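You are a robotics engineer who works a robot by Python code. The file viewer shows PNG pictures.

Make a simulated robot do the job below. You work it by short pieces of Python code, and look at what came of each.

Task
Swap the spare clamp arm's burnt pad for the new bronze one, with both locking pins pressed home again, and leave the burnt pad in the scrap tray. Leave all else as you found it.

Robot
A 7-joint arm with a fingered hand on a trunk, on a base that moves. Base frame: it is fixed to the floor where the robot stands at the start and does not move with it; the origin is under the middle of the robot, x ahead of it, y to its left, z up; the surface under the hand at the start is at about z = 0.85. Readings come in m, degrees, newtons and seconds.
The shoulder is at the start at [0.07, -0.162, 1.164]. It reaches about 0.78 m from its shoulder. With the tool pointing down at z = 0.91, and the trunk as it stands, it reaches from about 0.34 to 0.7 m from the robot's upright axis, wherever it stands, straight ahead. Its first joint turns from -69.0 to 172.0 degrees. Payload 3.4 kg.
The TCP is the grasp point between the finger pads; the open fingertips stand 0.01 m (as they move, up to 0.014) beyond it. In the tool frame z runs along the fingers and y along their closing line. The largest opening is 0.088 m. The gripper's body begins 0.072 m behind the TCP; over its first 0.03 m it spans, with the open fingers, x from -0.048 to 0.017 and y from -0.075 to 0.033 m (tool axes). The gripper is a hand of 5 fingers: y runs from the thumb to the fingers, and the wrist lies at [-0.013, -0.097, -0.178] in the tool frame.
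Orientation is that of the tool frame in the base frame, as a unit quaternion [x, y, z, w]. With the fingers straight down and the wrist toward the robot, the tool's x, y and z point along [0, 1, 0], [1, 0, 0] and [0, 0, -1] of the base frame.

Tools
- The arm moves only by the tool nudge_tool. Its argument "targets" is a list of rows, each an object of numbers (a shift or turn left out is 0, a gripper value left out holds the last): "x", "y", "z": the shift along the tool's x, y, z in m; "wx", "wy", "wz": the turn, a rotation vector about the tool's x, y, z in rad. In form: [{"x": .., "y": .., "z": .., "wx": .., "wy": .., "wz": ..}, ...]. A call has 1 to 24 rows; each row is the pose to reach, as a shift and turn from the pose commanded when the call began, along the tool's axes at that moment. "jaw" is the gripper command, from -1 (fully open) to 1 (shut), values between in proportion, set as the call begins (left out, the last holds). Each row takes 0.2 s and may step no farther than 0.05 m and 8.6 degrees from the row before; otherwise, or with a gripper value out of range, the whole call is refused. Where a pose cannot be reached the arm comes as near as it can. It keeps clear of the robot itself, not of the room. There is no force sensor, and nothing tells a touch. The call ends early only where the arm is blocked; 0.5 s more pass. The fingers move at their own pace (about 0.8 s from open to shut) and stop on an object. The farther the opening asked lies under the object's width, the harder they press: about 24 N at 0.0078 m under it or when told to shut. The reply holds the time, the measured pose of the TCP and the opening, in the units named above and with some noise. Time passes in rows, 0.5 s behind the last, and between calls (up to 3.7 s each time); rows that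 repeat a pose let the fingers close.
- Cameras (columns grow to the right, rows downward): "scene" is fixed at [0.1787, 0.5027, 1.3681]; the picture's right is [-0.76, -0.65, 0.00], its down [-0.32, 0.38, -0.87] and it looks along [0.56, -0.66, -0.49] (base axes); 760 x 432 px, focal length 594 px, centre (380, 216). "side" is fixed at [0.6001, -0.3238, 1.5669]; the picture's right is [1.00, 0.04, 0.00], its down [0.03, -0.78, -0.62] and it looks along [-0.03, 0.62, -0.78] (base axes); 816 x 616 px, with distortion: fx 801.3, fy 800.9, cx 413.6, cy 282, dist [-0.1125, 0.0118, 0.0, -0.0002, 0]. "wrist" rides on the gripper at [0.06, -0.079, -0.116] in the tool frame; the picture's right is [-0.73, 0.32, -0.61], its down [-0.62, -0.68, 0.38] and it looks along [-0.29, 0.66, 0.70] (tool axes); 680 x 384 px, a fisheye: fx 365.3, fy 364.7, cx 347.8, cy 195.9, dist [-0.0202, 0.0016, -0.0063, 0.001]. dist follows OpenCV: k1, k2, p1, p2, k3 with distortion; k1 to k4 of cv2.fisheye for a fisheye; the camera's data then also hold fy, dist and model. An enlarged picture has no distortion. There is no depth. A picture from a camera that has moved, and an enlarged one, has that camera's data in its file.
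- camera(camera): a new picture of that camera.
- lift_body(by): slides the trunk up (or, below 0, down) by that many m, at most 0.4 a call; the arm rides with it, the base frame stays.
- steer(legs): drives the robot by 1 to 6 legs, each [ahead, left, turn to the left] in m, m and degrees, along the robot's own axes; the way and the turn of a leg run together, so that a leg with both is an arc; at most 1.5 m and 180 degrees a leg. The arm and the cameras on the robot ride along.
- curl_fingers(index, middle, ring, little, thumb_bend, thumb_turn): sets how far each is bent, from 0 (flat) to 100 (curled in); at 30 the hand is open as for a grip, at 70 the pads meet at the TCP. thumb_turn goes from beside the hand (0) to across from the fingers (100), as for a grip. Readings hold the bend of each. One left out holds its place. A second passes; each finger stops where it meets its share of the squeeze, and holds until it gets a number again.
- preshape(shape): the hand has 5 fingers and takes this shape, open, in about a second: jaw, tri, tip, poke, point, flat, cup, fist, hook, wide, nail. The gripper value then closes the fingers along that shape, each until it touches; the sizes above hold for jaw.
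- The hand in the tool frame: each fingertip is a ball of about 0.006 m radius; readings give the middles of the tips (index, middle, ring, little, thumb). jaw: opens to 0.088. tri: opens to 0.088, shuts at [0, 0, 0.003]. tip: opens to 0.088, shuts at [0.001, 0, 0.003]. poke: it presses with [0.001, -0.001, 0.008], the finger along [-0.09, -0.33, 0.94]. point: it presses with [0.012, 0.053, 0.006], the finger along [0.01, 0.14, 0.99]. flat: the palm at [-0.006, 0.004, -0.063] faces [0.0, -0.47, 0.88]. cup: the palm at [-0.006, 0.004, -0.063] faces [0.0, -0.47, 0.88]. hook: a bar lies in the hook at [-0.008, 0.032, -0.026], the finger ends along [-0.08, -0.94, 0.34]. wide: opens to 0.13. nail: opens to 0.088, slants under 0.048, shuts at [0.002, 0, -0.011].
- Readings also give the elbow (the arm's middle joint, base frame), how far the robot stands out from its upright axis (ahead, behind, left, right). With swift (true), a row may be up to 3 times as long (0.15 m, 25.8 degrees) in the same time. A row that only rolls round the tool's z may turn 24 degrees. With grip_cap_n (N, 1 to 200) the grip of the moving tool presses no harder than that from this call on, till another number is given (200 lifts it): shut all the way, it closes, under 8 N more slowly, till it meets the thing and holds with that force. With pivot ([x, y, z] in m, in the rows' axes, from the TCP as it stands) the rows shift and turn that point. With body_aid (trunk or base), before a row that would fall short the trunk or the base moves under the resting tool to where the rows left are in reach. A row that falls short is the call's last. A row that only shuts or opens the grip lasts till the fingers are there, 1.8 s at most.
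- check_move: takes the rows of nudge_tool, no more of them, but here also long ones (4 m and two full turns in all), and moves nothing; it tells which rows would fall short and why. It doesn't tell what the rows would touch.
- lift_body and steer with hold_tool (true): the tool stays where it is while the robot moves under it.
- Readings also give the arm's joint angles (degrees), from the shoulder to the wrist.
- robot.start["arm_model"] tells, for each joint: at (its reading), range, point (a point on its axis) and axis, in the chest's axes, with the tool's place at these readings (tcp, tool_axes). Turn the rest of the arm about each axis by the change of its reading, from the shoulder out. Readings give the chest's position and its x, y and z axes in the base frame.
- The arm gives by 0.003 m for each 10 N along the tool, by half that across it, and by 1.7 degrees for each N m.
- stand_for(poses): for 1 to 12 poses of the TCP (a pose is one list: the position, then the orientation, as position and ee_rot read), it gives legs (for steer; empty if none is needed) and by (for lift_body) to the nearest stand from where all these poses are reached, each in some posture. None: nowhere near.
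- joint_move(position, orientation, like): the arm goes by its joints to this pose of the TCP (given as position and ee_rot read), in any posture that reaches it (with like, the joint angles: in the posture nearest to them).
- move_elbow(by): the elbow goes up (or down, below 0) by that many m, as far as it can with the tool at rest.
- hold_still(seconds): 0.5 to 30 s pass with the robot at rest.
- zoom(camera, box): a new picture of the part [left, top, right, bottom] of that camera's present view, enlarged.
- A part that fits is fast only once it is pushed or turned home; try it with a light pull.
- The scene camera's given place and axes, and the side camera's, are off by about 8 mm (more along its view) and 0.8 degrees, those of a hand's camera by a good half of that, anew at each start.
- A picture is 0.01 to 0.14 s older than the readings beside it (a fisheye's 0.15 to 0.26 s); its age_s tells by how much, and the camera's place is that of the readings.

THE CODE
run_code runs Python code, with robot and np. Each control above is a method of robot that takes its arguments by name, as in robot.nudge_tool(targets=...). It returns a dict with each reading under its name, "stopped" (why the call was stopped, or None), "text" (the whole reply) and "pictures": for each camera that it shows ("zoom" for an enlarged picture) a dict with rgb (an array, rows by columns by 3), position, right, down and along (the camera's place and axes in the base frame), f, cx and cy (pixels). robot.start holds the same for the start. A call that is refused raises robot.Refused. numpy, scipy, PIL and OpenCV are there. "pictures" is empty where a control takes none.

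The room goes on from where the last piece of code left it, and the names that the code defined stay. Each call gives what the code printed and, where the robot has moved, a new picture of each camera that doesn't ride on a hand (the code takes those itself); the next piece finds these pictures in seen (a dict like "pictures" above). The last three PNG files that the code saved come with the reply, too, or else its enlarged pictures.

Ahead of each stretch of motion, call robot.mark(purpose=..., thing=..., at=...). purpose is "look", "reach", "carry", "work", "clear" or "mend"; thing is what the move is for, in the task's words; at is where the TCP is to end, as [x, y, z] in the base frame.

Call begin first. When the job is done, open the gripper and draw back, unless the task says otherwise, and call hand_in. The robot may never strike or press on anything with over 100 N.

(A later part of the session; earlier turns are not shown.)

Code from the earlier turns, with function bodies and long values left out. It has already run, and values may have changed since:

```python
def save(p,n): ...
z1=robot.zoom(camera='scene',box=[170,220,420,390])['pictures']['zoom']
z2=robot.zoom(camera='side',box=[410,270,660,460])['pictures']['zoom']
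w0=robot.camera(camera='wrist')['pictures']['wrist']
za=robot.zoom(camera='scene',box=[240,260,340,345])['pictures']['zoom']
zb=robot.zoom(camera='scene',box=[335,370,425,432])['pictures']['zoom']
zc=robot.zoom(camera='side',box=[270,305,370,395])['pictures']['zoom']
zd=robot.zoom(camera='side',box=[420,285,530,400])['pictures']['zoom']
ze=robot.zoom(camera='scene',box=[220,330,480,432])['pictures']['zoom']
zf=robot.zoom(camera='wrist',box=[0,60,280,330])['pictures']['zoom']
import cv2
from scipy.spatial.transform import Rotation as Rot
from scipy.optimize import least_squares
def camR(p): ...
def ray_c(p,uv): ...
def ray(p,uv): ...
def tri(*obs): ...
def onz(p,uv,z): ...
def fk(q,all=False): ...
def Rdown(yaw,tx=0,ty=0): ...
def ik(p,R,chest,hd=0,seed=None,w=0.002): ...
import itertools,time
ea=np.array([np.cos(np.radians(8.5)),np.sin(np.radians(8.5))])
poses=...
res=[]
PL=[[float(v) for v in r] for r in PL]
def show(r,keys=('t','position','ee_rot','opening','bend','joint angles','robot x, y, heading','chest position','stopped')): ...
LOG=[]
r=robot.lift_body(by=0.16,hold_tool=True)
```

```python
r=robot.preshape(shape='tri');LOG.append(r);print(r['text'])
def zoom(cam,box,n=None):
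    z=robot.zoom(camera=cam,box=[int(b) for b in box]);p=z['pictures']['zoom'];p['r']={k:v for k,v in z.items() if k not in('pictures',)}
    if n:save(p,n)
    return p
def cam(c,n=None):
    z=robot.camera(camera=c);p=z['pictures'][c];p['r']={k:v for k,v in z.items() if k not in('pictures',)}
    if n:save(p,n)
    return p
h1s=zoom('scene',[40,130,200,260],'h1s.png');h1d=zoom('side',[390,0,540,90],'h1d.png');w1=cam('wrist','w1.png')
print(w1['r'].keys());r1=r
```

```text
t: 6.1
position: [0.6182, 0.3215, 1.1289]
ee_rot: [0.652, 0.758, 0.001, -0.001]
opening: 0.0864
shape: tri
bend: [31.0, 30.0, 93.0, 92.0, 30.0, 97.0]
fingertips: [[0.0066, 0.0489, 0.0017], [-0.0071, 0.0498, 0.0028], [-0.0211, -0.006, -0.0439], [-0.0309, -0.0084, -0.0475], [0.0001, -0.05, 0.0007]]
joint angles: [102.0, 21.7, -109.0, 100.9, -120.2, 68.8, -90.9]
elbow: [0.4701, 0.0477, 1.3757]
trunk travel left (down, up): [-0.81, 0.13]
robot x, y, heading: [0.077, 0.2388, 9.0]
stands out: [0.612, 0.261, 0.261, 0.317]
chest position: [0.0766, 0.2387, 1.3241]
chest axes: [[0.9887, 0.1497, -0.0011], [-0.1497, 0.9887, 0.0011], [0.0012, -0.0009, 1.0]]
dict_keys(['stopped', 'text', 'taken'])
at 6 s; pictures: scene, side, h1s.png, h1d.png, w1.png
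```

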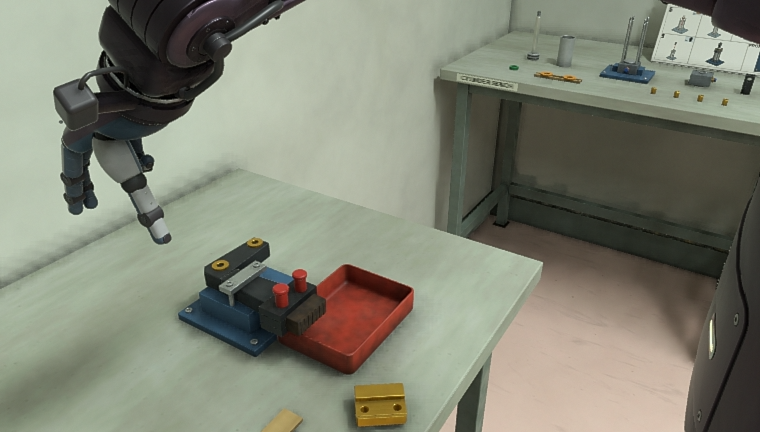

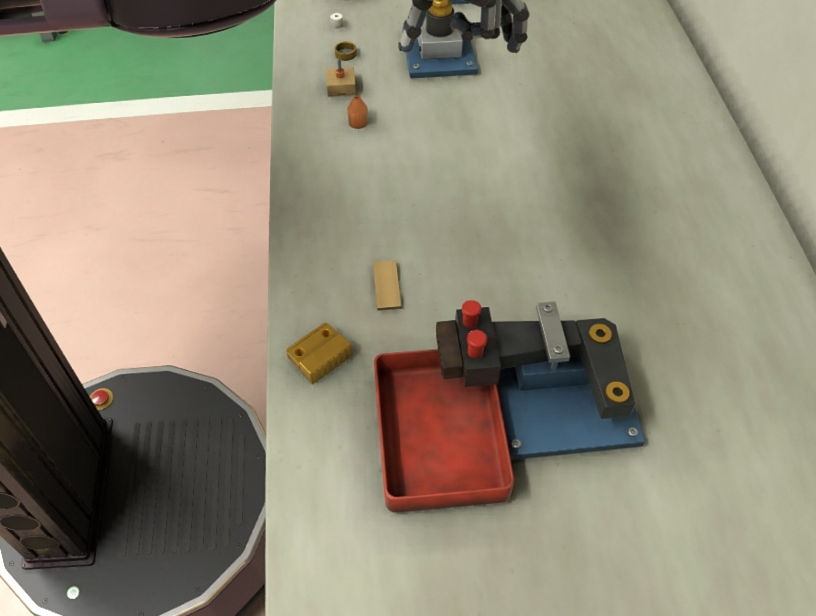

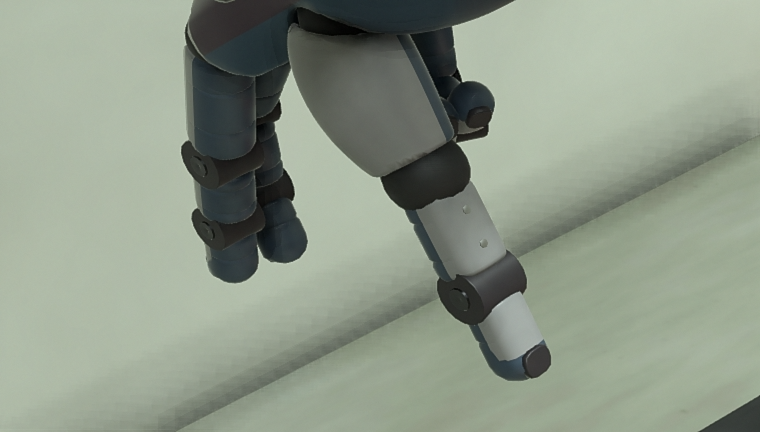

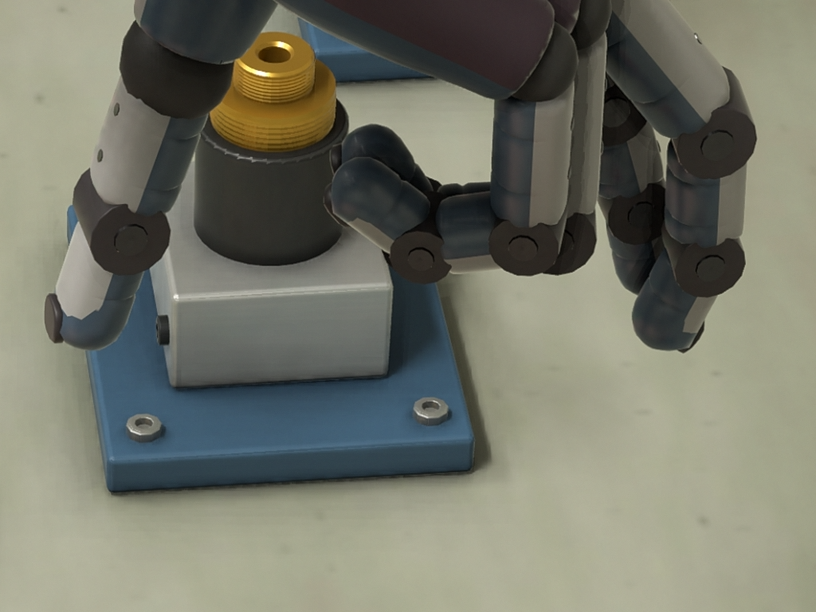

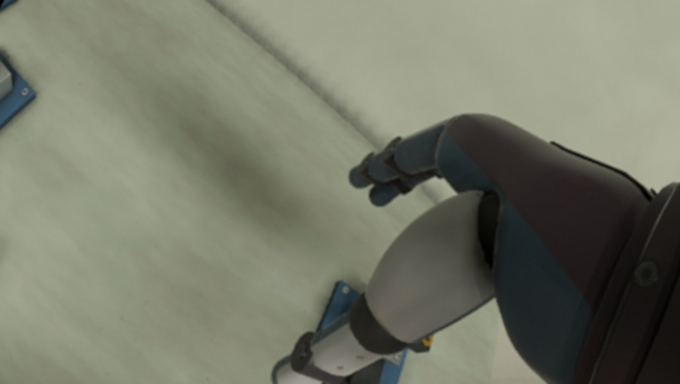

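```python
def proj(p,X):
    X=np.atleast_2d(np.array(X,float));Xc=(X-np.array(p['position']))@camR(p)
    fx=p['f'];fy=p.get('fy',fx);m=p.get('model');K=np.array([[fx,0,p['cx']],[0,fy,p['cy']],[0,0,1.]])
    if m=='fisheye': return cv2.fisheye.projectPoints(Xc[None],np.zeros(3),np.zeros(3),K,np.array(p['dist'],float))[0][0]
    if m=='radial': return cv2.projectPoints(Xc,np.zeros(3),np.zeros(3),K,np.array(p['dist'],float))[0][:,0]
    return np.c_[fx*Xc[:,0]/Xc[:,2]+p['cx'],fy*Xc[:,1]/Xc[:,2]+p['cy']]
def pose(r): return np.array(r['position']),Rot.from_quat(r['ee_rot']).as_matrix()
def tips(r):
    p,R=pose(r);return np.array(r['fingertips'])@R.T+p
print(proj(h1s,tips(r1)),proj(h1d,tips(r1)),proj(w1,tips(r1)))
CMD=[np.array([0.6183,0.3210,1.1288]),Rdown(8.6)]
print(Rot.from_matrix(CMD[1]).as_quat())
from scipy.spatial.transform import Slerp
def rows_for(wps,step=0.035,astep=7.5,ease=True):
    p0,R0=CMD;P=[p0]+[np.array(w[0],float) for w in wps];Rs=[R0]
    for w in wps: Rs.append(Rs[-1] if len(w)<2 or w[1] is None else w[1])
    rows=[]
    for i,w in enumerate(wps):
        st=w[2] if len(w)>2 else step
        d=np.linalg.norm(P[i+1]-P[i]);rv=Rot.from_matrix(Rs[i].T@Rs[i+1]).as_rotvec()
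        n=int(max(1,np.ceil(d/st-1e-6),np.ceil(np.degrees(np.linalg.norm(rv))/astep)))
        for k in range(1,n+1):
            s=k/n;p=P[i]+(P[i+1]-P[i])*s;R=Rs[i]@Rot.from_rotvec(rv*s).as_matrix()
            t=R0.T@(p-p0);w_=Rot.from_matrix(R0.T@R).as_rotvec()
            rows.append(dict(zip(('x','y','z','wx','wy','wz'),[round(float(v),6) for v in np.r_[t,w_]])))
    return rows,P[-1],Rs[-1]
def brief(r):
    p,R=pose(r);e=Rot.from_matrix(R@CMD[1].T).as_rotvec()
    print('t',r['t'],'pos',p,'err mm',((p-CMD[0])*1000).round(1),'rot err',np.degrees(e).round(2),'open',r['opening'],'q',r['joint angles'],'stopped',r['stopped'])
    print('   tips',r['fingertips'][0],r['fingertips'][1],r['fingertips'][4],'bend',r['bend'])
def go(wps,jaw=None,step=0.035,astep=7.5,hold=0,**kw):
    rows,p,R=rows_for(wps,step,astep);rows+= [dict(rows[-1]) for _ in range(hold)]
    if jaw is not None:
        for x in rows:x['jaw']=jaw
    r=robot.nudge_tool(targets=rows,**kw);CMD[0]=p;CMD[1]=R;LOG.append(r);brief(r);return r
def chk(wps,step=0.035,astep=7.5):
    rows,p,R=rows_for(wps,step,astep);print(len(rows),robot.check_move(targets=rows)['text'])
robot.mark(purpose='reach',thing='locking pin',at=[0.643,0.110,0.935])
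wps=[([0.637,0.16,1.05],Rdown(8.4)),([0.643,0.110,0.985],None,0.028)]
chk(wps)
r2=go(wps,jaw=0.0)
print(r2['text'])
w2=cam('wrist','w2.png');h2s=zoom('scene',[220,190,380,340],'h2s.png');h2d=zoom('side',[410,250,560,400],'h2d.png')
```

```text
[[219.6856 249.1053]
 [266.4556 230.8033]
 [414.9274  94.3608]
 [452.0159  69.0951]
 [501.1559 340.3687]] [[658.288  236.9849]
 [677.2989 288.1033]
 [383.7231 113.6733]
 [378.7946 129.1129]
 [102.002  289.9572]] [[361.0562 180.0278]
 [379.2657 196.6947]
 [452.1517 279.2745]
 [474.627  295.9533]
 [291.9177 372.5688]]
[0.6521 0.7581 0.     0.    ]
9 every row is in reach
fingertips at the last pose, as now bent (base frame): [[0.689, 0.125, 0.984], [0.692, 0.112, 0.983], [0.639, 0.09, 1.029], [0.638, 0.079, 1.033], [0.592, 0.104, 0.985]]
Traceback (most recent call last):
  File "code11", line 42, in <module>
    r2=go(wps,jaw=0.0)
  File "code11", line 36, in go
    r=robot.nudge_tool(targets=rows,**kw);CMD[0]=p;CMD[1]=R;LOG.append(r);brief(r);return r
Refused: a row must be an object with the names that the interface gives
at 6 s; pictures: scene, side
```

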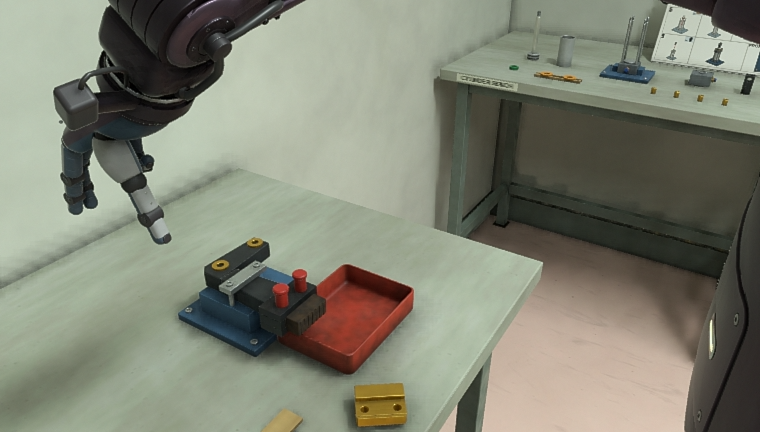

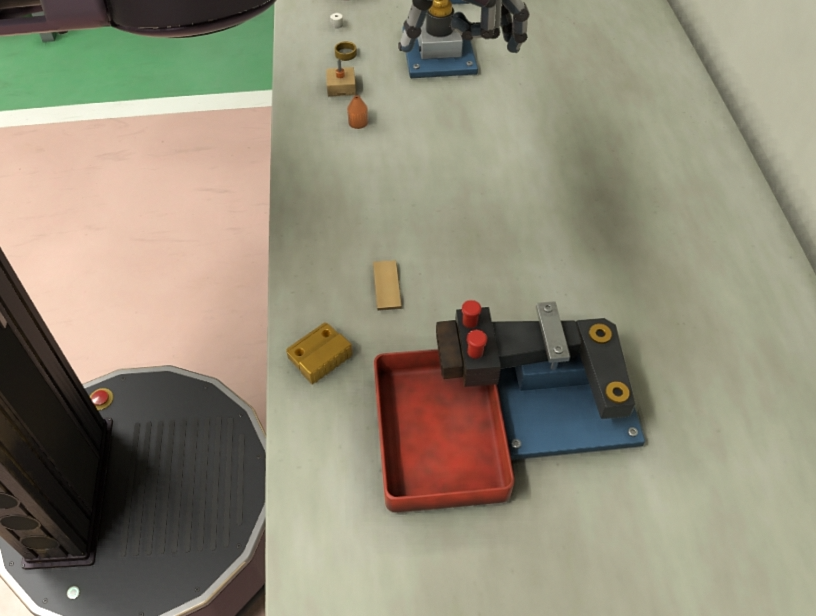

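```python
def go(wps,jaw=None,step=0.035,astep=7.5,hold=0,**kw):
    rows,p,R=rows_for(wps,step,astep);rows+= [dict(rows[-1]) for _ in range(hold)]
    if jaw is not None: kw['jaw']=jaw
    r=robot.nudge_tool(targets=rows,**kw);CMD[0]=p;CMD[1]=R;LOG.append(r);brief(r);return r
BD=[420,290,520,392];BS=[250,262,340,342]
refD=zoom('side',BD,'refD.png');ringD=zoom('side',[560,310,660,425],'ringD.png');ringS=zoom('scene',[190,228,290,300],'ringS.png');refS=zoom('scene',BS)
```

```text
at 6 s; pictures: refD.png, ringD.png, ringS.png
```

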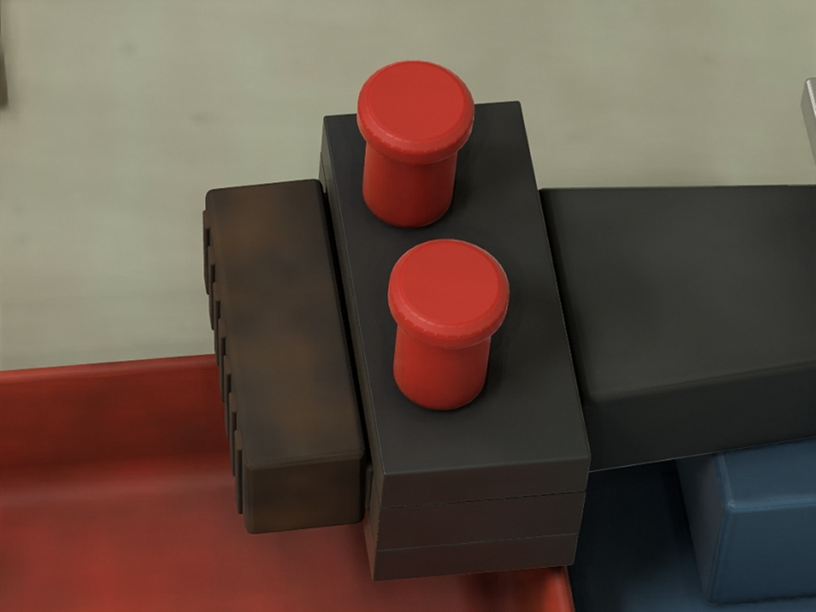

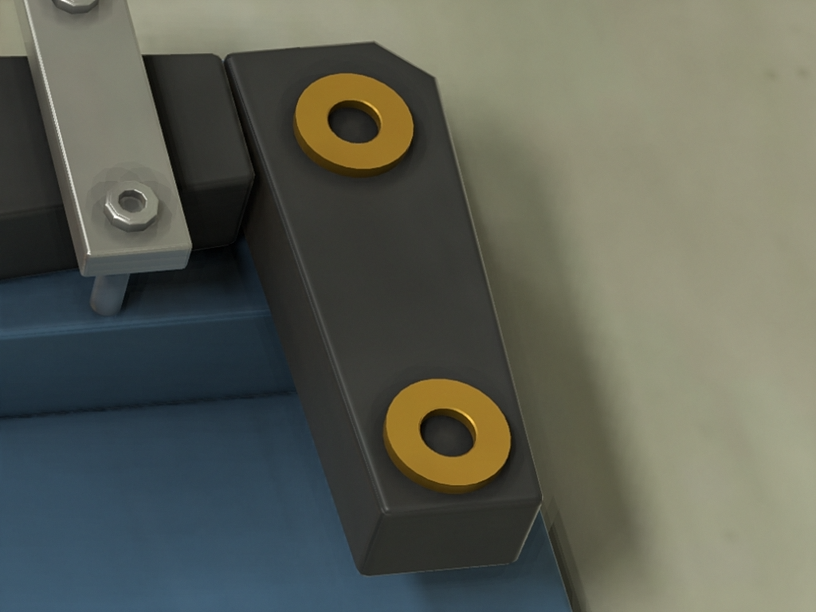

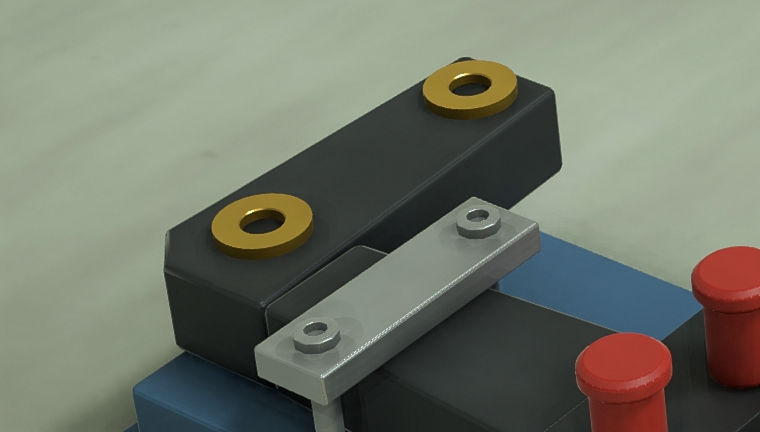

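```python
r2=go(wps,jaw=0.0)
print(r2['text'])
w2=cam('wrist','w2.png');h2s=zoom('scene',[220,190,380,340],'h2s.png');h2d=zoom('side',[410,250,560,400],'h2d.png')
print(proj(h2s,tips(r2)),proj(h2d,tips(r2)),proj(w2,tips(r2)))
```

```text
t 8.9 pos [0.6429 0.1118 0.9852] err mm [-0.1  1.8  0.2] rot err [0.16 0.01 0.2 ] open 0.0435 q [87.6, 50.2, -119.6, 100.3, -141.5, 43.9, -99.3] stopped None
   tips [0.0067, 0.0284, 0.0044] [-0.0073, 0.0281, 0.0034] [0.0004, -0.0291, 0.0023] bend [50.0, 51.0, 95.0, 96.0, 51.0, 100.0]
t: 8.9
position: [0.6429, 0.1118, 0.9852]
ee_rot: [0.652, 0.758, 0.001, -0.001]
opening: 0.0435
shape: tri
bend: [50.0, 51.0, 95.0, 96.0, 51.0, 100.0]
fingertips: [[0.0067, 0.0284, 0.0044], [-0.0073, 0.0281, 0.0034], [-0.021, -0.0057, -0.0464], [-0.0308, -0.0065, -0.0515], [0.0004, -0.0291, 0.0023]]
joint angles: [87.6, 50.2, -119.6, 100.3, -141.5, 43.9, -99.3]
elbow: [0.4167, -0.0984, 1.3006]
joints allow a turn about the tool's z of: [110.0, -30.0]
trunk travel left (down, up): [-0.81, 0.13]
robot x, y, heading: [0.077, 0.2388, 9.0]
stands out: [0.597, 0.261, 0.261, 0.461]
chest position: [0.0782, 0.2373, 1.3235]
chest axes: [[0.9887, 0.1497, -0.0008], [-0.1497, 0.9887, 0.0019], [0.0011, -0.0018, 1.0]]
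[[307.9999 161.7948]
 [329.9395 145.1023]
 [405.9655  49.751 ]
 [421.4587  29.7139]
 [426.0509 190.4616]] [[508.5913 217.5236]
 [519.1299 264.8198]
 [394.2288 190.6892]
 [399.7221 213.6976]
 [260.5745 256.4917]] [[343.4987 213.1335]
 [365.8662 230.635 ]
 [456.143  279.4993]
 [482.5938 291.564 ]
 [309.2628 326.6321]]
at 9 s; pictures: scene, side, w2.png, h2s.png, h2d.png
```

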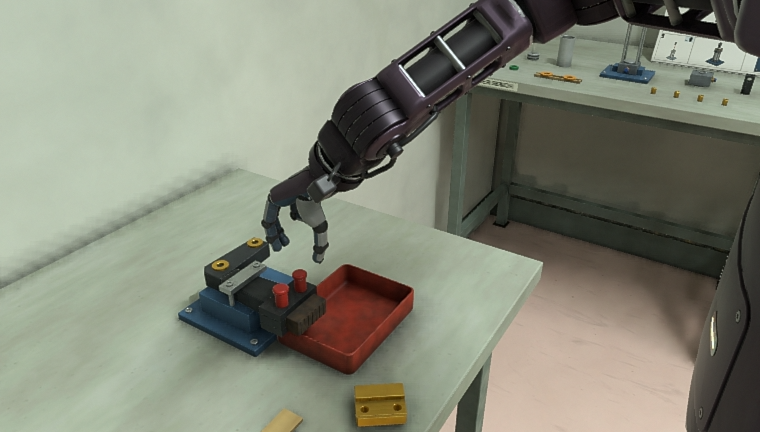

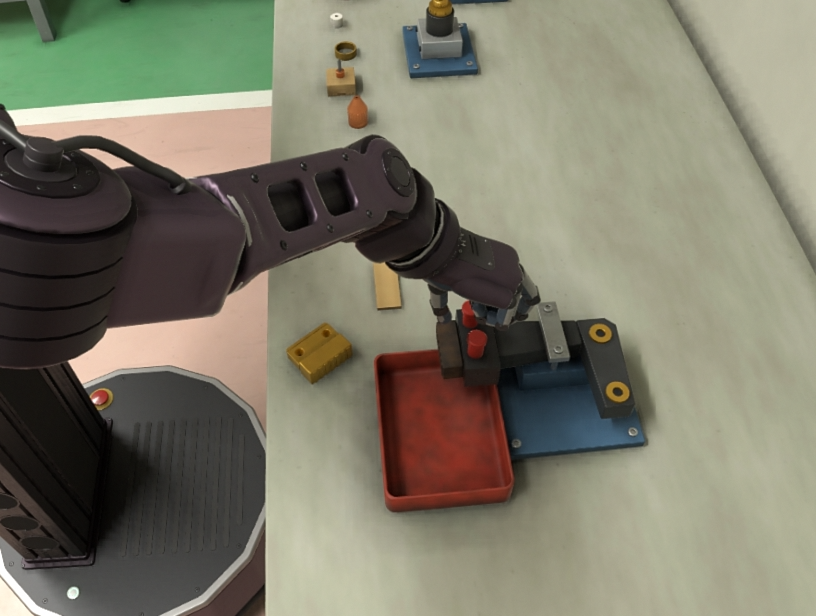

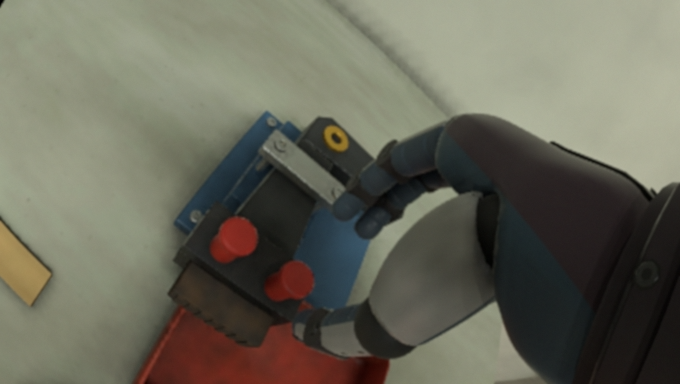

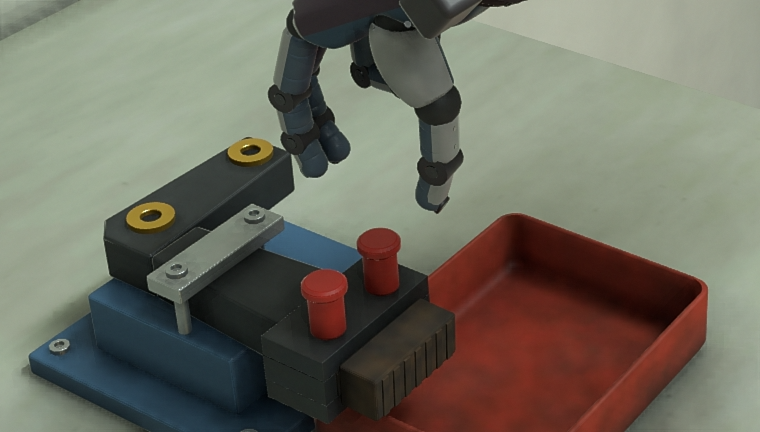

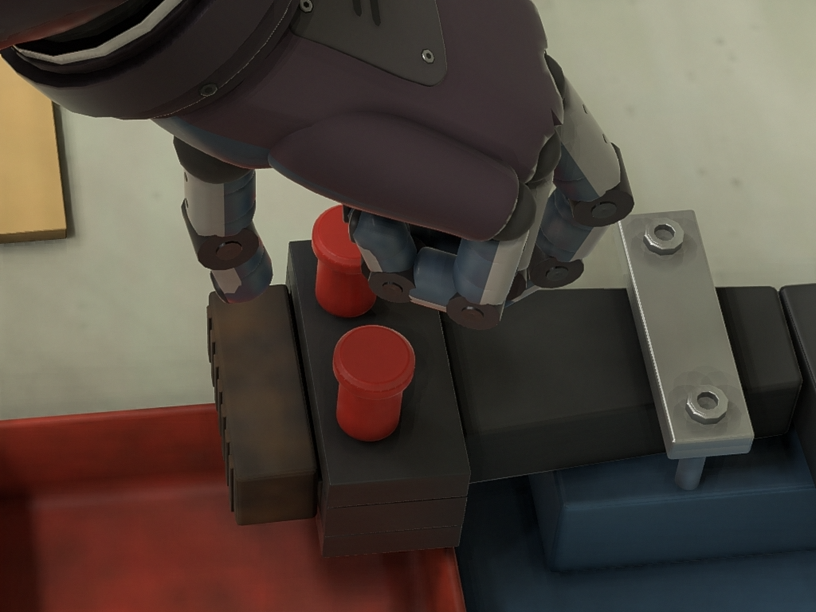

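```python
w2z=zoom('wrist',[160,100,400,360],'w2z.png');h2s2=zoom('scene',[255,220,345,300],'h2s2.png');h2d2=zoom('side',[415,280,535,370],'h2d2.png')
print(proj(w2z,tips(r2)),proj(h2s2,tips(r2)),proj(h2d2,tips(r2)))
for p in (w0,zf,w1,w2,w2z):print(p['position'],p['along'],p['f'])
print(w2z['r'])
```

```text
[[518.0946 279.447 ]
 [567.6543 318.4371]
 [779.4859 435.9793]
 [848.9227 469.7199]
 [438.0354 545.6357]] [[ 245.0086  141.3251]
 [ 286.1447  110.0272]
 [ 428.6913  -68.7536]
 [ 457.7406 -106.3225]
 [ 466.3509  195.0746]] [[644.856  159.2812]
 [662.4454 238.2212]
 [453.9784 114.4931]
 [463.147  152.8954]
 [230.9017 224.3212]]
[0.4702 0.0573 1.2472] [ 0.6561 -0.2899 -0.6968] 365.3
[0.4702 0.0573 1.2472] [ 0.6561 -0.2899 -0.6968] 472.4
[0.5322 0.3683 1.2471] [ 0.6918 -0.1879 -0.6973] 365.3
[0.5573 0.1591 1.1044] [ 0.6917 -0.187  -0.6977] 365.3
[0.5573 0.1591 1.1044] [ 0.6917 -0.187  -0.6977] 806.6
{'stopped': None, 'text': '2.21 times; it has an f, cx and cy of its own', '2.21 times; it has an f, cx and cy of its own': ''}
at 9 s; pictures: w2z.png, h2s2.png, h2d2.png
```

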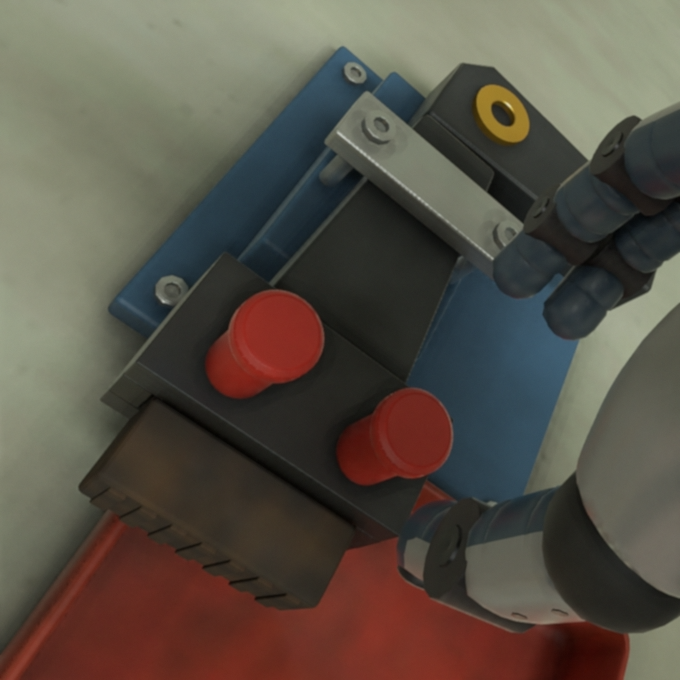

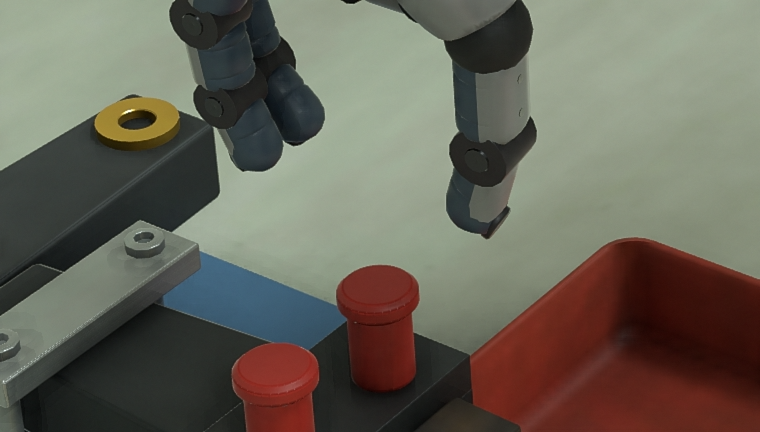

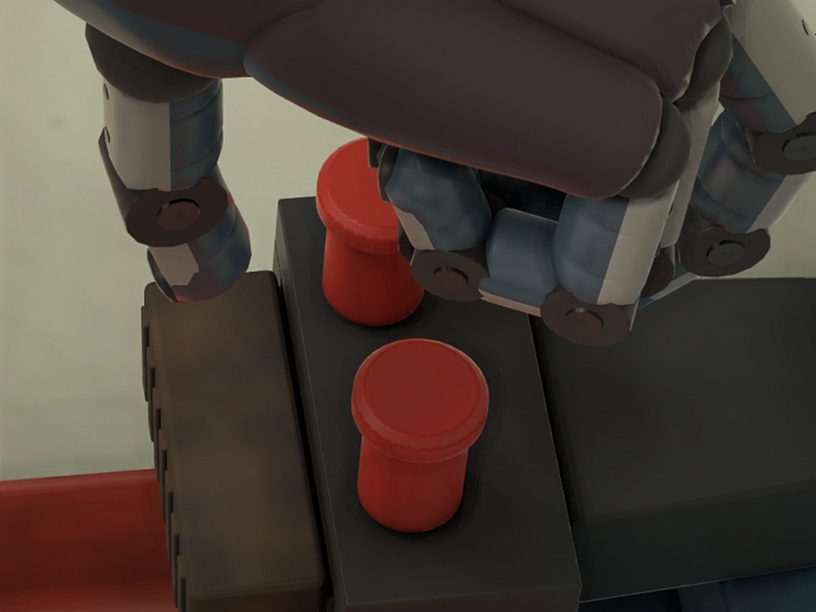

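```python
for p in (z1,za,zb,ze,h1s,h2s,h2s2,ringS,refS):p['cam']='scene'
for p in (z2,zc,zd,h1d,h2d,h2d2,ringD,refD):p['cam']='side'
for p in (w0,zf):p['cam']='wrist';p['shot']=0
w1['cam']='wrist';w1['shot']=1
for p in (w2,w2z):p['cam']='wrist';p['shot']=2
F={
'pinL':[(za,(332,145)),(refD,(415,104)),(zf,(459,250)),(w2z,(281,335))],
'pinR':[(za,(429,67)),(refD,(449,284)),(zf,(515,283)),(w2z,(418,431))],
'hole1':[(zb,(274,274)),(zc,(452,191)),(zf,(184,471))],
'hole2':[(zb,(501,261)),(zc,(270,319)),(zf,(183,543))],
'ring1':[(ringS,(262,221)),(ringD,(354,121)),(zf,(575,184)),(w2z,(503,113))],
'ring2':[(ringS,(470,85)),(ringD,(447,432)),(zf,(646,233))],
'nutA':[(ringS,(316,329)),(z2,(444,121)),(zf,(511,189)),(w2z,(379,125))],
'nutB':[(ringS,(478,215)),(ringD,(132,203)),(zf,(574,229))],
'headFL':[(za,(331,285)),(refD,(324,116)),(w2z,(135,362))],
'headFR':[(za,(516,130)),(refD,(384,474))],
'headBL':[(za,(221,236)),(refD,(520,101)),(w2z,(224,252))],
'scrNL':[(za,(197,413)),(w2z,(171,290))],
'scrFL':[(z1,(109,228)),(w2z,(354,72)),(zf,(523,176))],
'scrNR':[(z2,(344,551)),(zf,(595,346))],
}
TIP=[(h1s,r1,1,0,(233,259)),(h1s,r1,1,1,(284,239)),(h1s,r1,1,4,(517,354)),(h1d,r1,1,4,(92,317)),(h1d,r1,1,1,(665,319)),
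(w2z,r2,2,0,(521,271)),(w2z,r2,2,1,(571,311)),(h2s2,r2,2,0,(256,146)),(h2s2,r2,2,1,(299,117)),(h2s2,r2,2,4,(474,207)),(h2d2,r2,2,4,(205,257))]
CAL={'scene':np.zeros(6),'side':np.zeros(6),'wrist':np.zeros(6)};SH={}
def corr(p,CAL=None,SH=None):
    if CAL is None: CAL=globals()['CAL'];SH=globals()['SH']
    c=CAL[p['cam']];R=camR(p);q=dict(p)
    q['position']=np.array(p['position'])+R@c[:3]+SH.get(p.get('shot'),np.zeros(3))
    R=R@Rot.from_rotvec(c[3:]).as_matrix();q['right'],q['down'],q['along']=R.T;return q
def BA(verbose=True):
    global CAL,SH
    names=list(F);X0=np.array([tri(*[(corr(p),uv) for p,uv in F[k]])[0] for k in names])
    shots=sorted({p['shot'] for o in F.values() for p,uv in o if 'shot' in p}|{t[2] for t in TIP})
    RC={k:[ray_c(p,uv) for p,uv in F[k]] for k in names};RT=[ray_c(t[0],t[4]) for t in TIP]
    def un(x):
        C={'scene':x[:6],'side':x[6:12],'wrist':x[12:18]};S={s:x[18+3*i:21+3*i] for i,s in enumerate(shots)}
        return C,S,x[18+3*len(shots):].reshape(-1,3)
    def f(x,rep=False):
        C,S,X=un(x);out=[];cache={}
        def e(p,rc,P):
            if id(p) not in cache:q=corr(p,C,S);cache[id(p)]=(q['position'],np.array([q['right'],q['down'],q['along']]))
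            o,Rt=cache[id(p)];v=Rt@(P-o);return v[:2]-rc[:2]/rc[2]*v[2],v[2]
        for k,P in zip(names,X):
            rr=[]
            for (p,uv),rc in zip(F[k],RC[k]):
                d,z=e(p,rc,P);out.append(d/(1.3*z/p['f']+0.0001));rr.append((d*1000).round(1))
            if rep:print(k,P,*rr)
        for t,rc in zip(TIP,RT):
            d,z=e(t[0],rc,tips(t[1])[t[3]]+S[t[2]]);out.append(d/0.0008)
            if rep:print('tip',t[0]['cam'],t[2],t[3],(d*1000).round(1))
        for c,s in (('scene',1),('side',1),('wrist',.55)):
            out.append(C[c][:3]/(np.array([.005,.005,.009])*s));out.append(C[c][3:]/np.radians(0.55*s))
        for s in shots:out.append(S[s]/0.0007)
        return np.concatenate(out)
    s=least_squares(f,np.r_[CAL['scene'],CAL['side'],CAL['wrist'],np.zeros(3*len(shots)),X0.ravel()],x_scale=0.001,loss='soft_l1')
    CAL,SH,X=un(s.x)
    if verbose:
        f(s.x,True)
        for c in CAL:print(c,(CAL[c][:3]*1000).round(1),np.degrees(CAL[c][3:]).round(2))
        print({k:(v*1000).round(1) for k,v in SH.items()})
    return dict(zip(names,X))
P=BA()
```

```text
pinL [0.6398 0.1465 0.9478] [ 0.1 -0.4] [0.  0.1] [-0.1  0.2] [-0.4 -0.2]
pinR [0.6452 0.1108 0.9483] [ 0.  -0.2] [-0.  0.] [ 0.7 -0.3] [-0.3 -0. ]
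hole1 [0.4893 0.165  0.8672] [-0. -0.] [-0.  0.] [ 0.1 -0.1]
hole2 [0.4639 0.1394 0.867 ] [ 0. -0.] [0. 0.] [-0.2 -0. ]
ring1 [0.7705 0.142  0.9204] [-0.1 -0.1] [-0.1  0. ] [0.3 0.1] [-0.1  0.1]
ring2 [0.7806 0.0746 0.92  ] [ 0. -0.] [0. 0.] [-0.2 -0.1]
nutA [0.7182 0.1652 0.9282] [0.  0.2] [ 0.1 -0.4] [-0.2 -0.6] [0.4 0.3]
nutB [0.7258 0.1156 0.9283] [0.1 0. ] [ 0.1 -0. ] [-0.2 -0.4]
headFL [0.6258 0.1623 0.9227] [-0.4 -0. ] [-0.1  0. ] [0.1 0.2]
headFR [0.6366 0.0915 0.9225] [0.1 0. ] [ 0. -0.]
headBL [0.6589 0.1673 0.9227] [-0.1  0.2] [-0.1 -0.1] [0.3 0. ]
scrNL [0.6701 0.1729 0.8649] [-0. -0.] [-0.   0.1]
scrFL [0.7875 0.1905 0.864 ] [-0.1  0.1] [0.3 0.1] [-1.1 -0.2]
scrNR [0.6893 0.0454 0.8655] [ 0. -0.] [-0.   0.4]
tip scene 1 0 [ 0.9 -0.1]
tip scene 1 1 [-0.4  0.4]
tip scene 1 4 [-0.3 -0.3]
tip side 1 4 [ 0.2 -0.1]
tip side 1 1 [0.1 0. ]
tip wrist 2 0 [-0.1 -0.1]
tip wrist 2 1 [ 0.1 -0.2]
tip scene 2 0 [0.4 0.7]
tip scene 2 1 [-0.1  0.2]
tip scene 2 4 [ 0.7 -0.6]
tip side 2 4 [ 0.2 -0.1]
scene [-1.2 -5.6 -4.7] [-0.22 -0.04 -0.3 ]
side [ 3.3 -0.4 -2.8] [ 0.24 -0.02 -0.47]
wrist [-0.3  1.9  3.7] [-0.06 -0.07  0.41]
{0: array([0. , 0.9, 0.2]), 1: array([-0.3, -0. , -0.1]), 2: array([ 0.2, -0.8, -0.3])}
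at 9 s; pictures: none, as the robot has not moved
```

```python
CMD[0]=np.array([0.6431,0.1110,0.9850])
r=go([([0.6448,0.1108,0.962],None,0.025),([0.6448,0.1108,0.940],None,0.012)])
a=zoom('wrist',[200,160,420,380],'a.png')
r=go([(CMD[0],)],jaw=1.0)
b=zoom('wrist',[200,160,420,380],'b.png');c=zoom('scene',[255,240,345,330],'c.png')
```

```text
t 9.9 pos [0.6443 0.112  0.9421] err mm [-0.5  1.2  2.1] rot err [0.16 0.01 0.2 ] open 0.0435 q [80.5, 47.5, -118.5, 94.2, -147.4, 40.5, -95.8] stopped None
   tips [0.0067, 0.0284, 0.0044] [-0.0073, 0.0281, 0.0034] [0.0004, -0.0291, 0.0023] bend [50.0, 51.0, 95.0, 96.0, 51.0, 100.0]
t 12.2 pos [0.6433 0.1137 0.9417] err mm [-1.5  2.9  1.7] rot err [0.16 0.01 0.36] open 0.0054 q [80.3, 47.4, -118.5, 94.2, -147.6, 40.6, -95.7] stopped None
   tips [0.0066, 0.0042, 0.0022] [-0.0087, 0.0112, 0.0033] [-0.0003, -0.0081, 0.002] bend [71.0, 65.0, 98.0, 99.0, 67.0, 100.0]
at 12 s; pictures: scene, side, a.png, b.png, c.png
```

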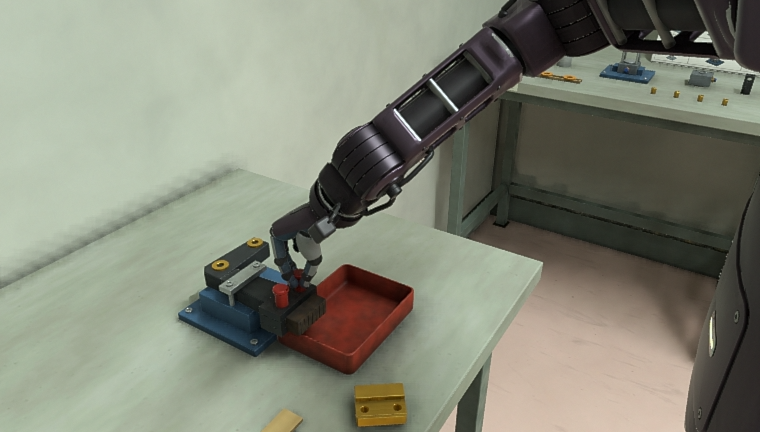

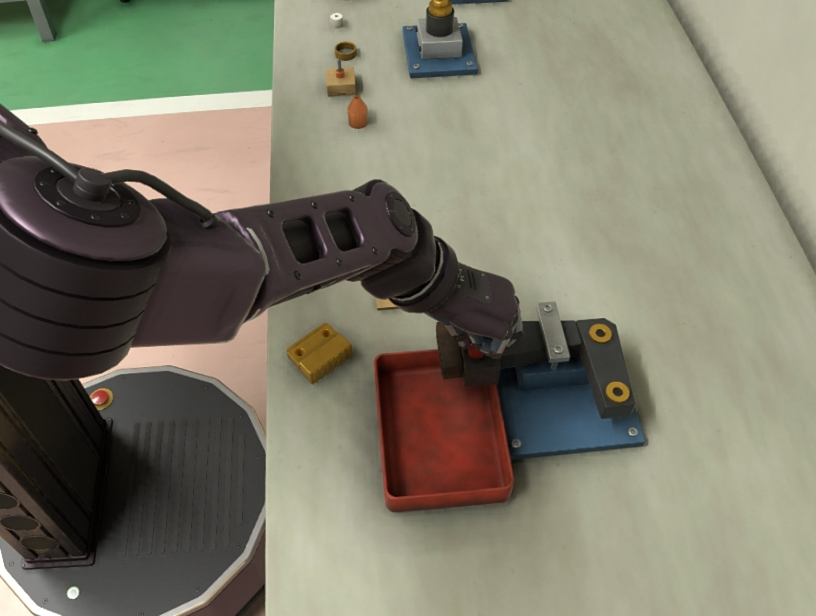

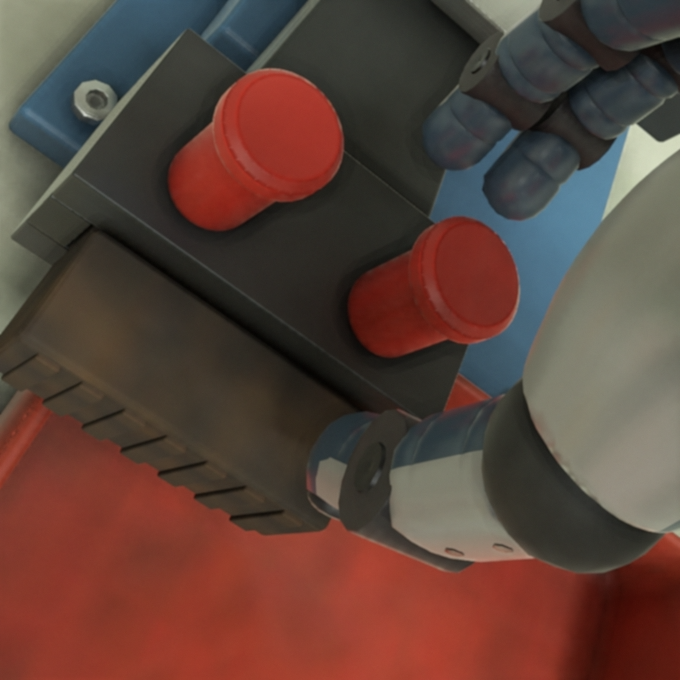

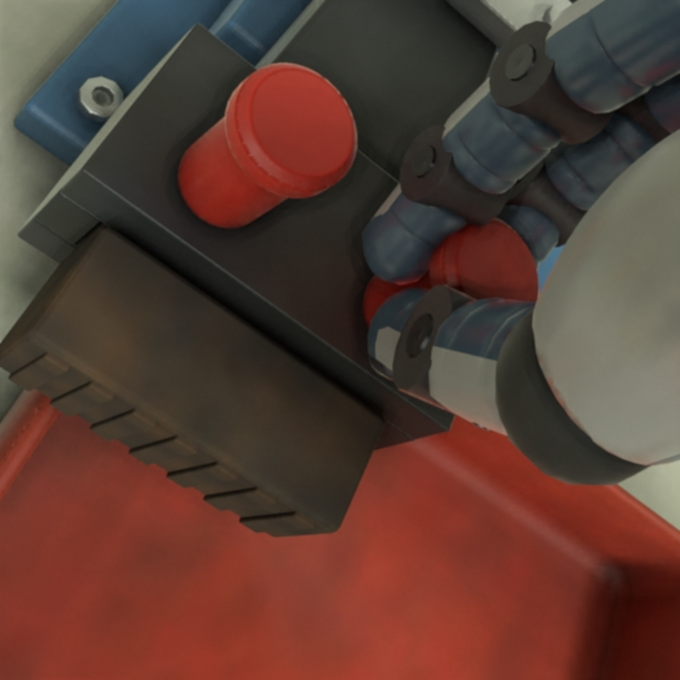

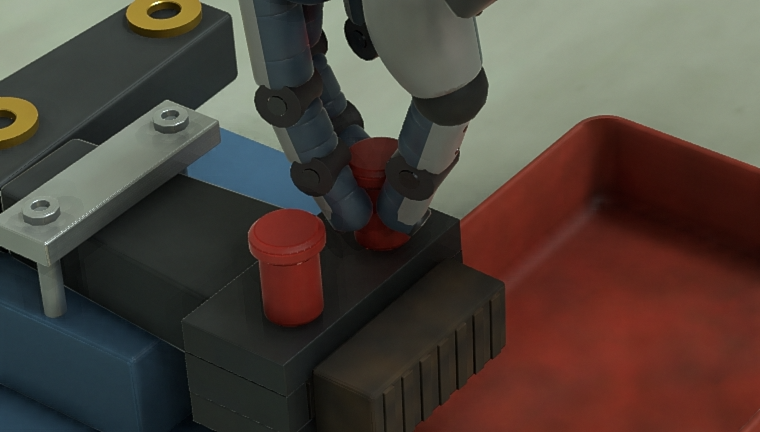

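```python
ra,rb=LOG[-2],LOG[-1]
a['cam']='wrist';b['cam']='wrist';c['cam']='scene'
for im,rr,uvs in ((a,ra,[(471,277),(289,124)]),(b,rb,[(490,270),(300,118)])):
    p,R=pose(rr)
    for uv in uvs:
        X=onz(corr(im),uv,0.9481);print(X,'tool',R.T@(X-p))
    print('tips px',proj(corr(im),tips(rr))[[0,1,4]].round())
print('scene tips',proj(corr(c),tips(rb))[[0,1,4]].round(),'pin',proj(corr(c),[P['pinR'],P['pinR']-[0,0,.0255]]).round())
d=zoom('side',[440,310,520,390],'d.png');d['cam']='side';print('side tips',proj(corr(d),tips(rb))[[0,1,4]].round(),proj(corr(d),[P['pinR'],P['pinR']-[0,0,.0255]]).round())
e=zoom('scene',[275,255,330,305],'e.png');e['cam']='scene';print('scene tips',proj(corr(e),tips(rb))[[0,1,4]].round(),'pin',proj(corr(e),[P['pinR'],P['pinR']-[0,0,.0255]]).round())
print(rb['text'])
```

```text
[0.6421 0.1116 0.9481] tool [-0.0001 -0.0022 -0.006 ]
[0.6385 0.1462 0.9481] tool [ 0.0347 -0.0007 -0.0059]
tips px [[462. 127.]
 [523. 175.]
 [367. 453.]]
[0.6456 0.11   0.9481] tool [-0.004   0.0017 -0.0064]
[0.6406 0.1457 0.9481] tool [ 0.032   0.0022 -0.0063]
tips px [[409. 232.]
 [491. 255.]
 [415. 325.]]
scene tips [[348. 202.]
 [365. 168.]
 [403. 203.]] pin [[378. 159.]
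 [385. 238.]]
side tips [[389. 185.]
 [463. 285.]
 [301. 237.]] [[384. 210.]
 [371. 325.]]
scene tips [[301. 234.]
 [331. 172.]
 [399. 236.]] pin [[356. 156.]
 [367. 299.]]
t: 12.2
position: [0.6433, 0.1137, 0.9417]
ee_rot: [0.651, 0.759, 0.001, -0.001]
opening: 0.0054
shape: tri
bend: [71.0, 65.0, 98.0, 99.0, 67.0, 100.0]
fingertips: [[0.0066, 0.0042, 0.0022], [-0.0087, 0.0112, 0.0033], [-0.0217, -0.0067, -0.0509], [-0.0302, -0.0061, -0.0543], [-0.0003, -0.0081, 0.002]]
joint angles: [80.3, 47.4, -118.5, 94.2, -147.6, 40.6, -95.7]
elbow: [0.4203, -0.086, 1.2704]
joints allow a turn about the tool's z of: [110.0, -30.0]
trunk travel left (down, up): [-0.81, 0.13]
robot x, y, heading: [0.077, 0.2388, 9.0]
stands out: [0.587, 0.261, 0.261, 0.449]
chest position: [0.0781, 0.2389, 1.3238]
chest axes: [[0.9887, 0.1498, -0.0012], [-0.1498, 0.9887, 0.0015], [0.0014, -0.0013, 1.0]]
at 12 s; pictures: d.png, e.png
```

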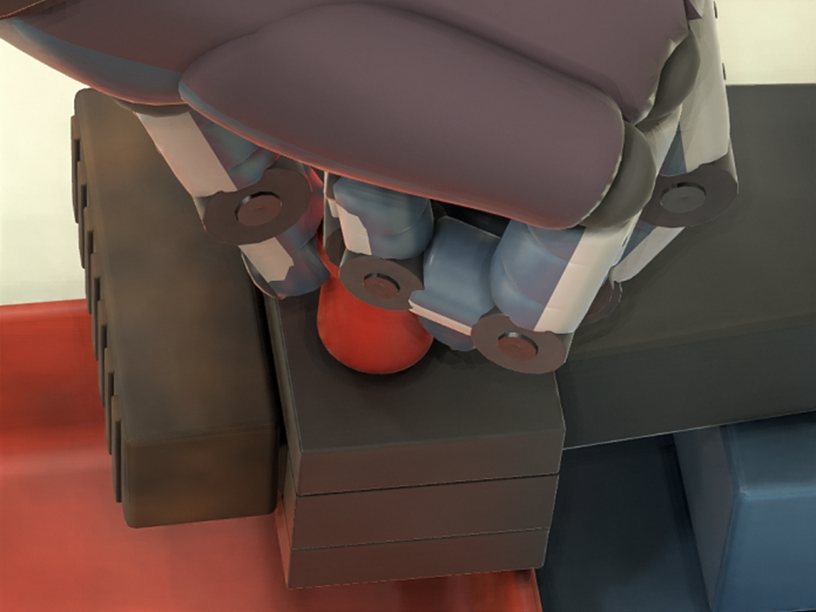

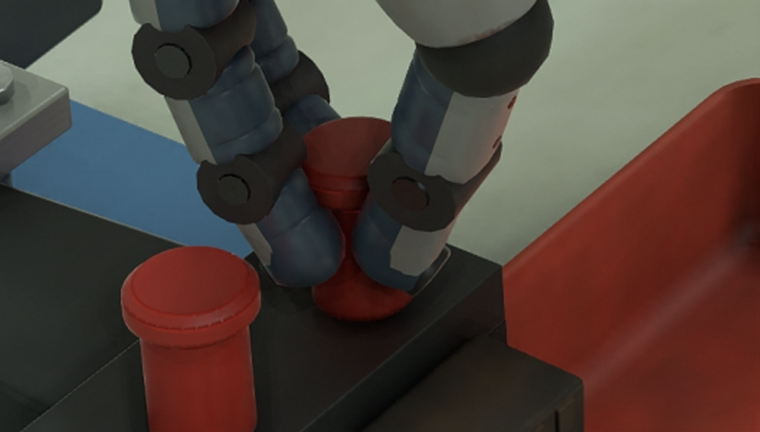

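```python
robot.mark(purpose='work',thing='locking pin',at=[0.645,0.112,0.965])
r=go([([0.6446,0.1116,0.952],None,0.004)])
b=zoom('wrist',[200,160,420,380],'b.png');e=zoom('scene',[265,245,340,315],'e.png');d=zoom('side',[430,305,520,395],'d.png')
```

```text
t 13.5 pos [0.6441 0.1151 0.9484] err mm [-0.5  3.5 -3.6] rot err [0.3  0.35 0.52] open 0.0018 q [81.4, 48.0, -118.5, 95.7, -146.7, 41.2, -96.2] stopped None
   tips [0.0057, 0.0001, 0.002] [-0.0069, 0.0124, 0.0051] [0.0028, -0.0057, 0.0011] bend [72.0, 64.0, 100.0, 100.0, 68.0, 100.0]
at 14 s; pictures: scene, side, b.png, e.png, d.png
```

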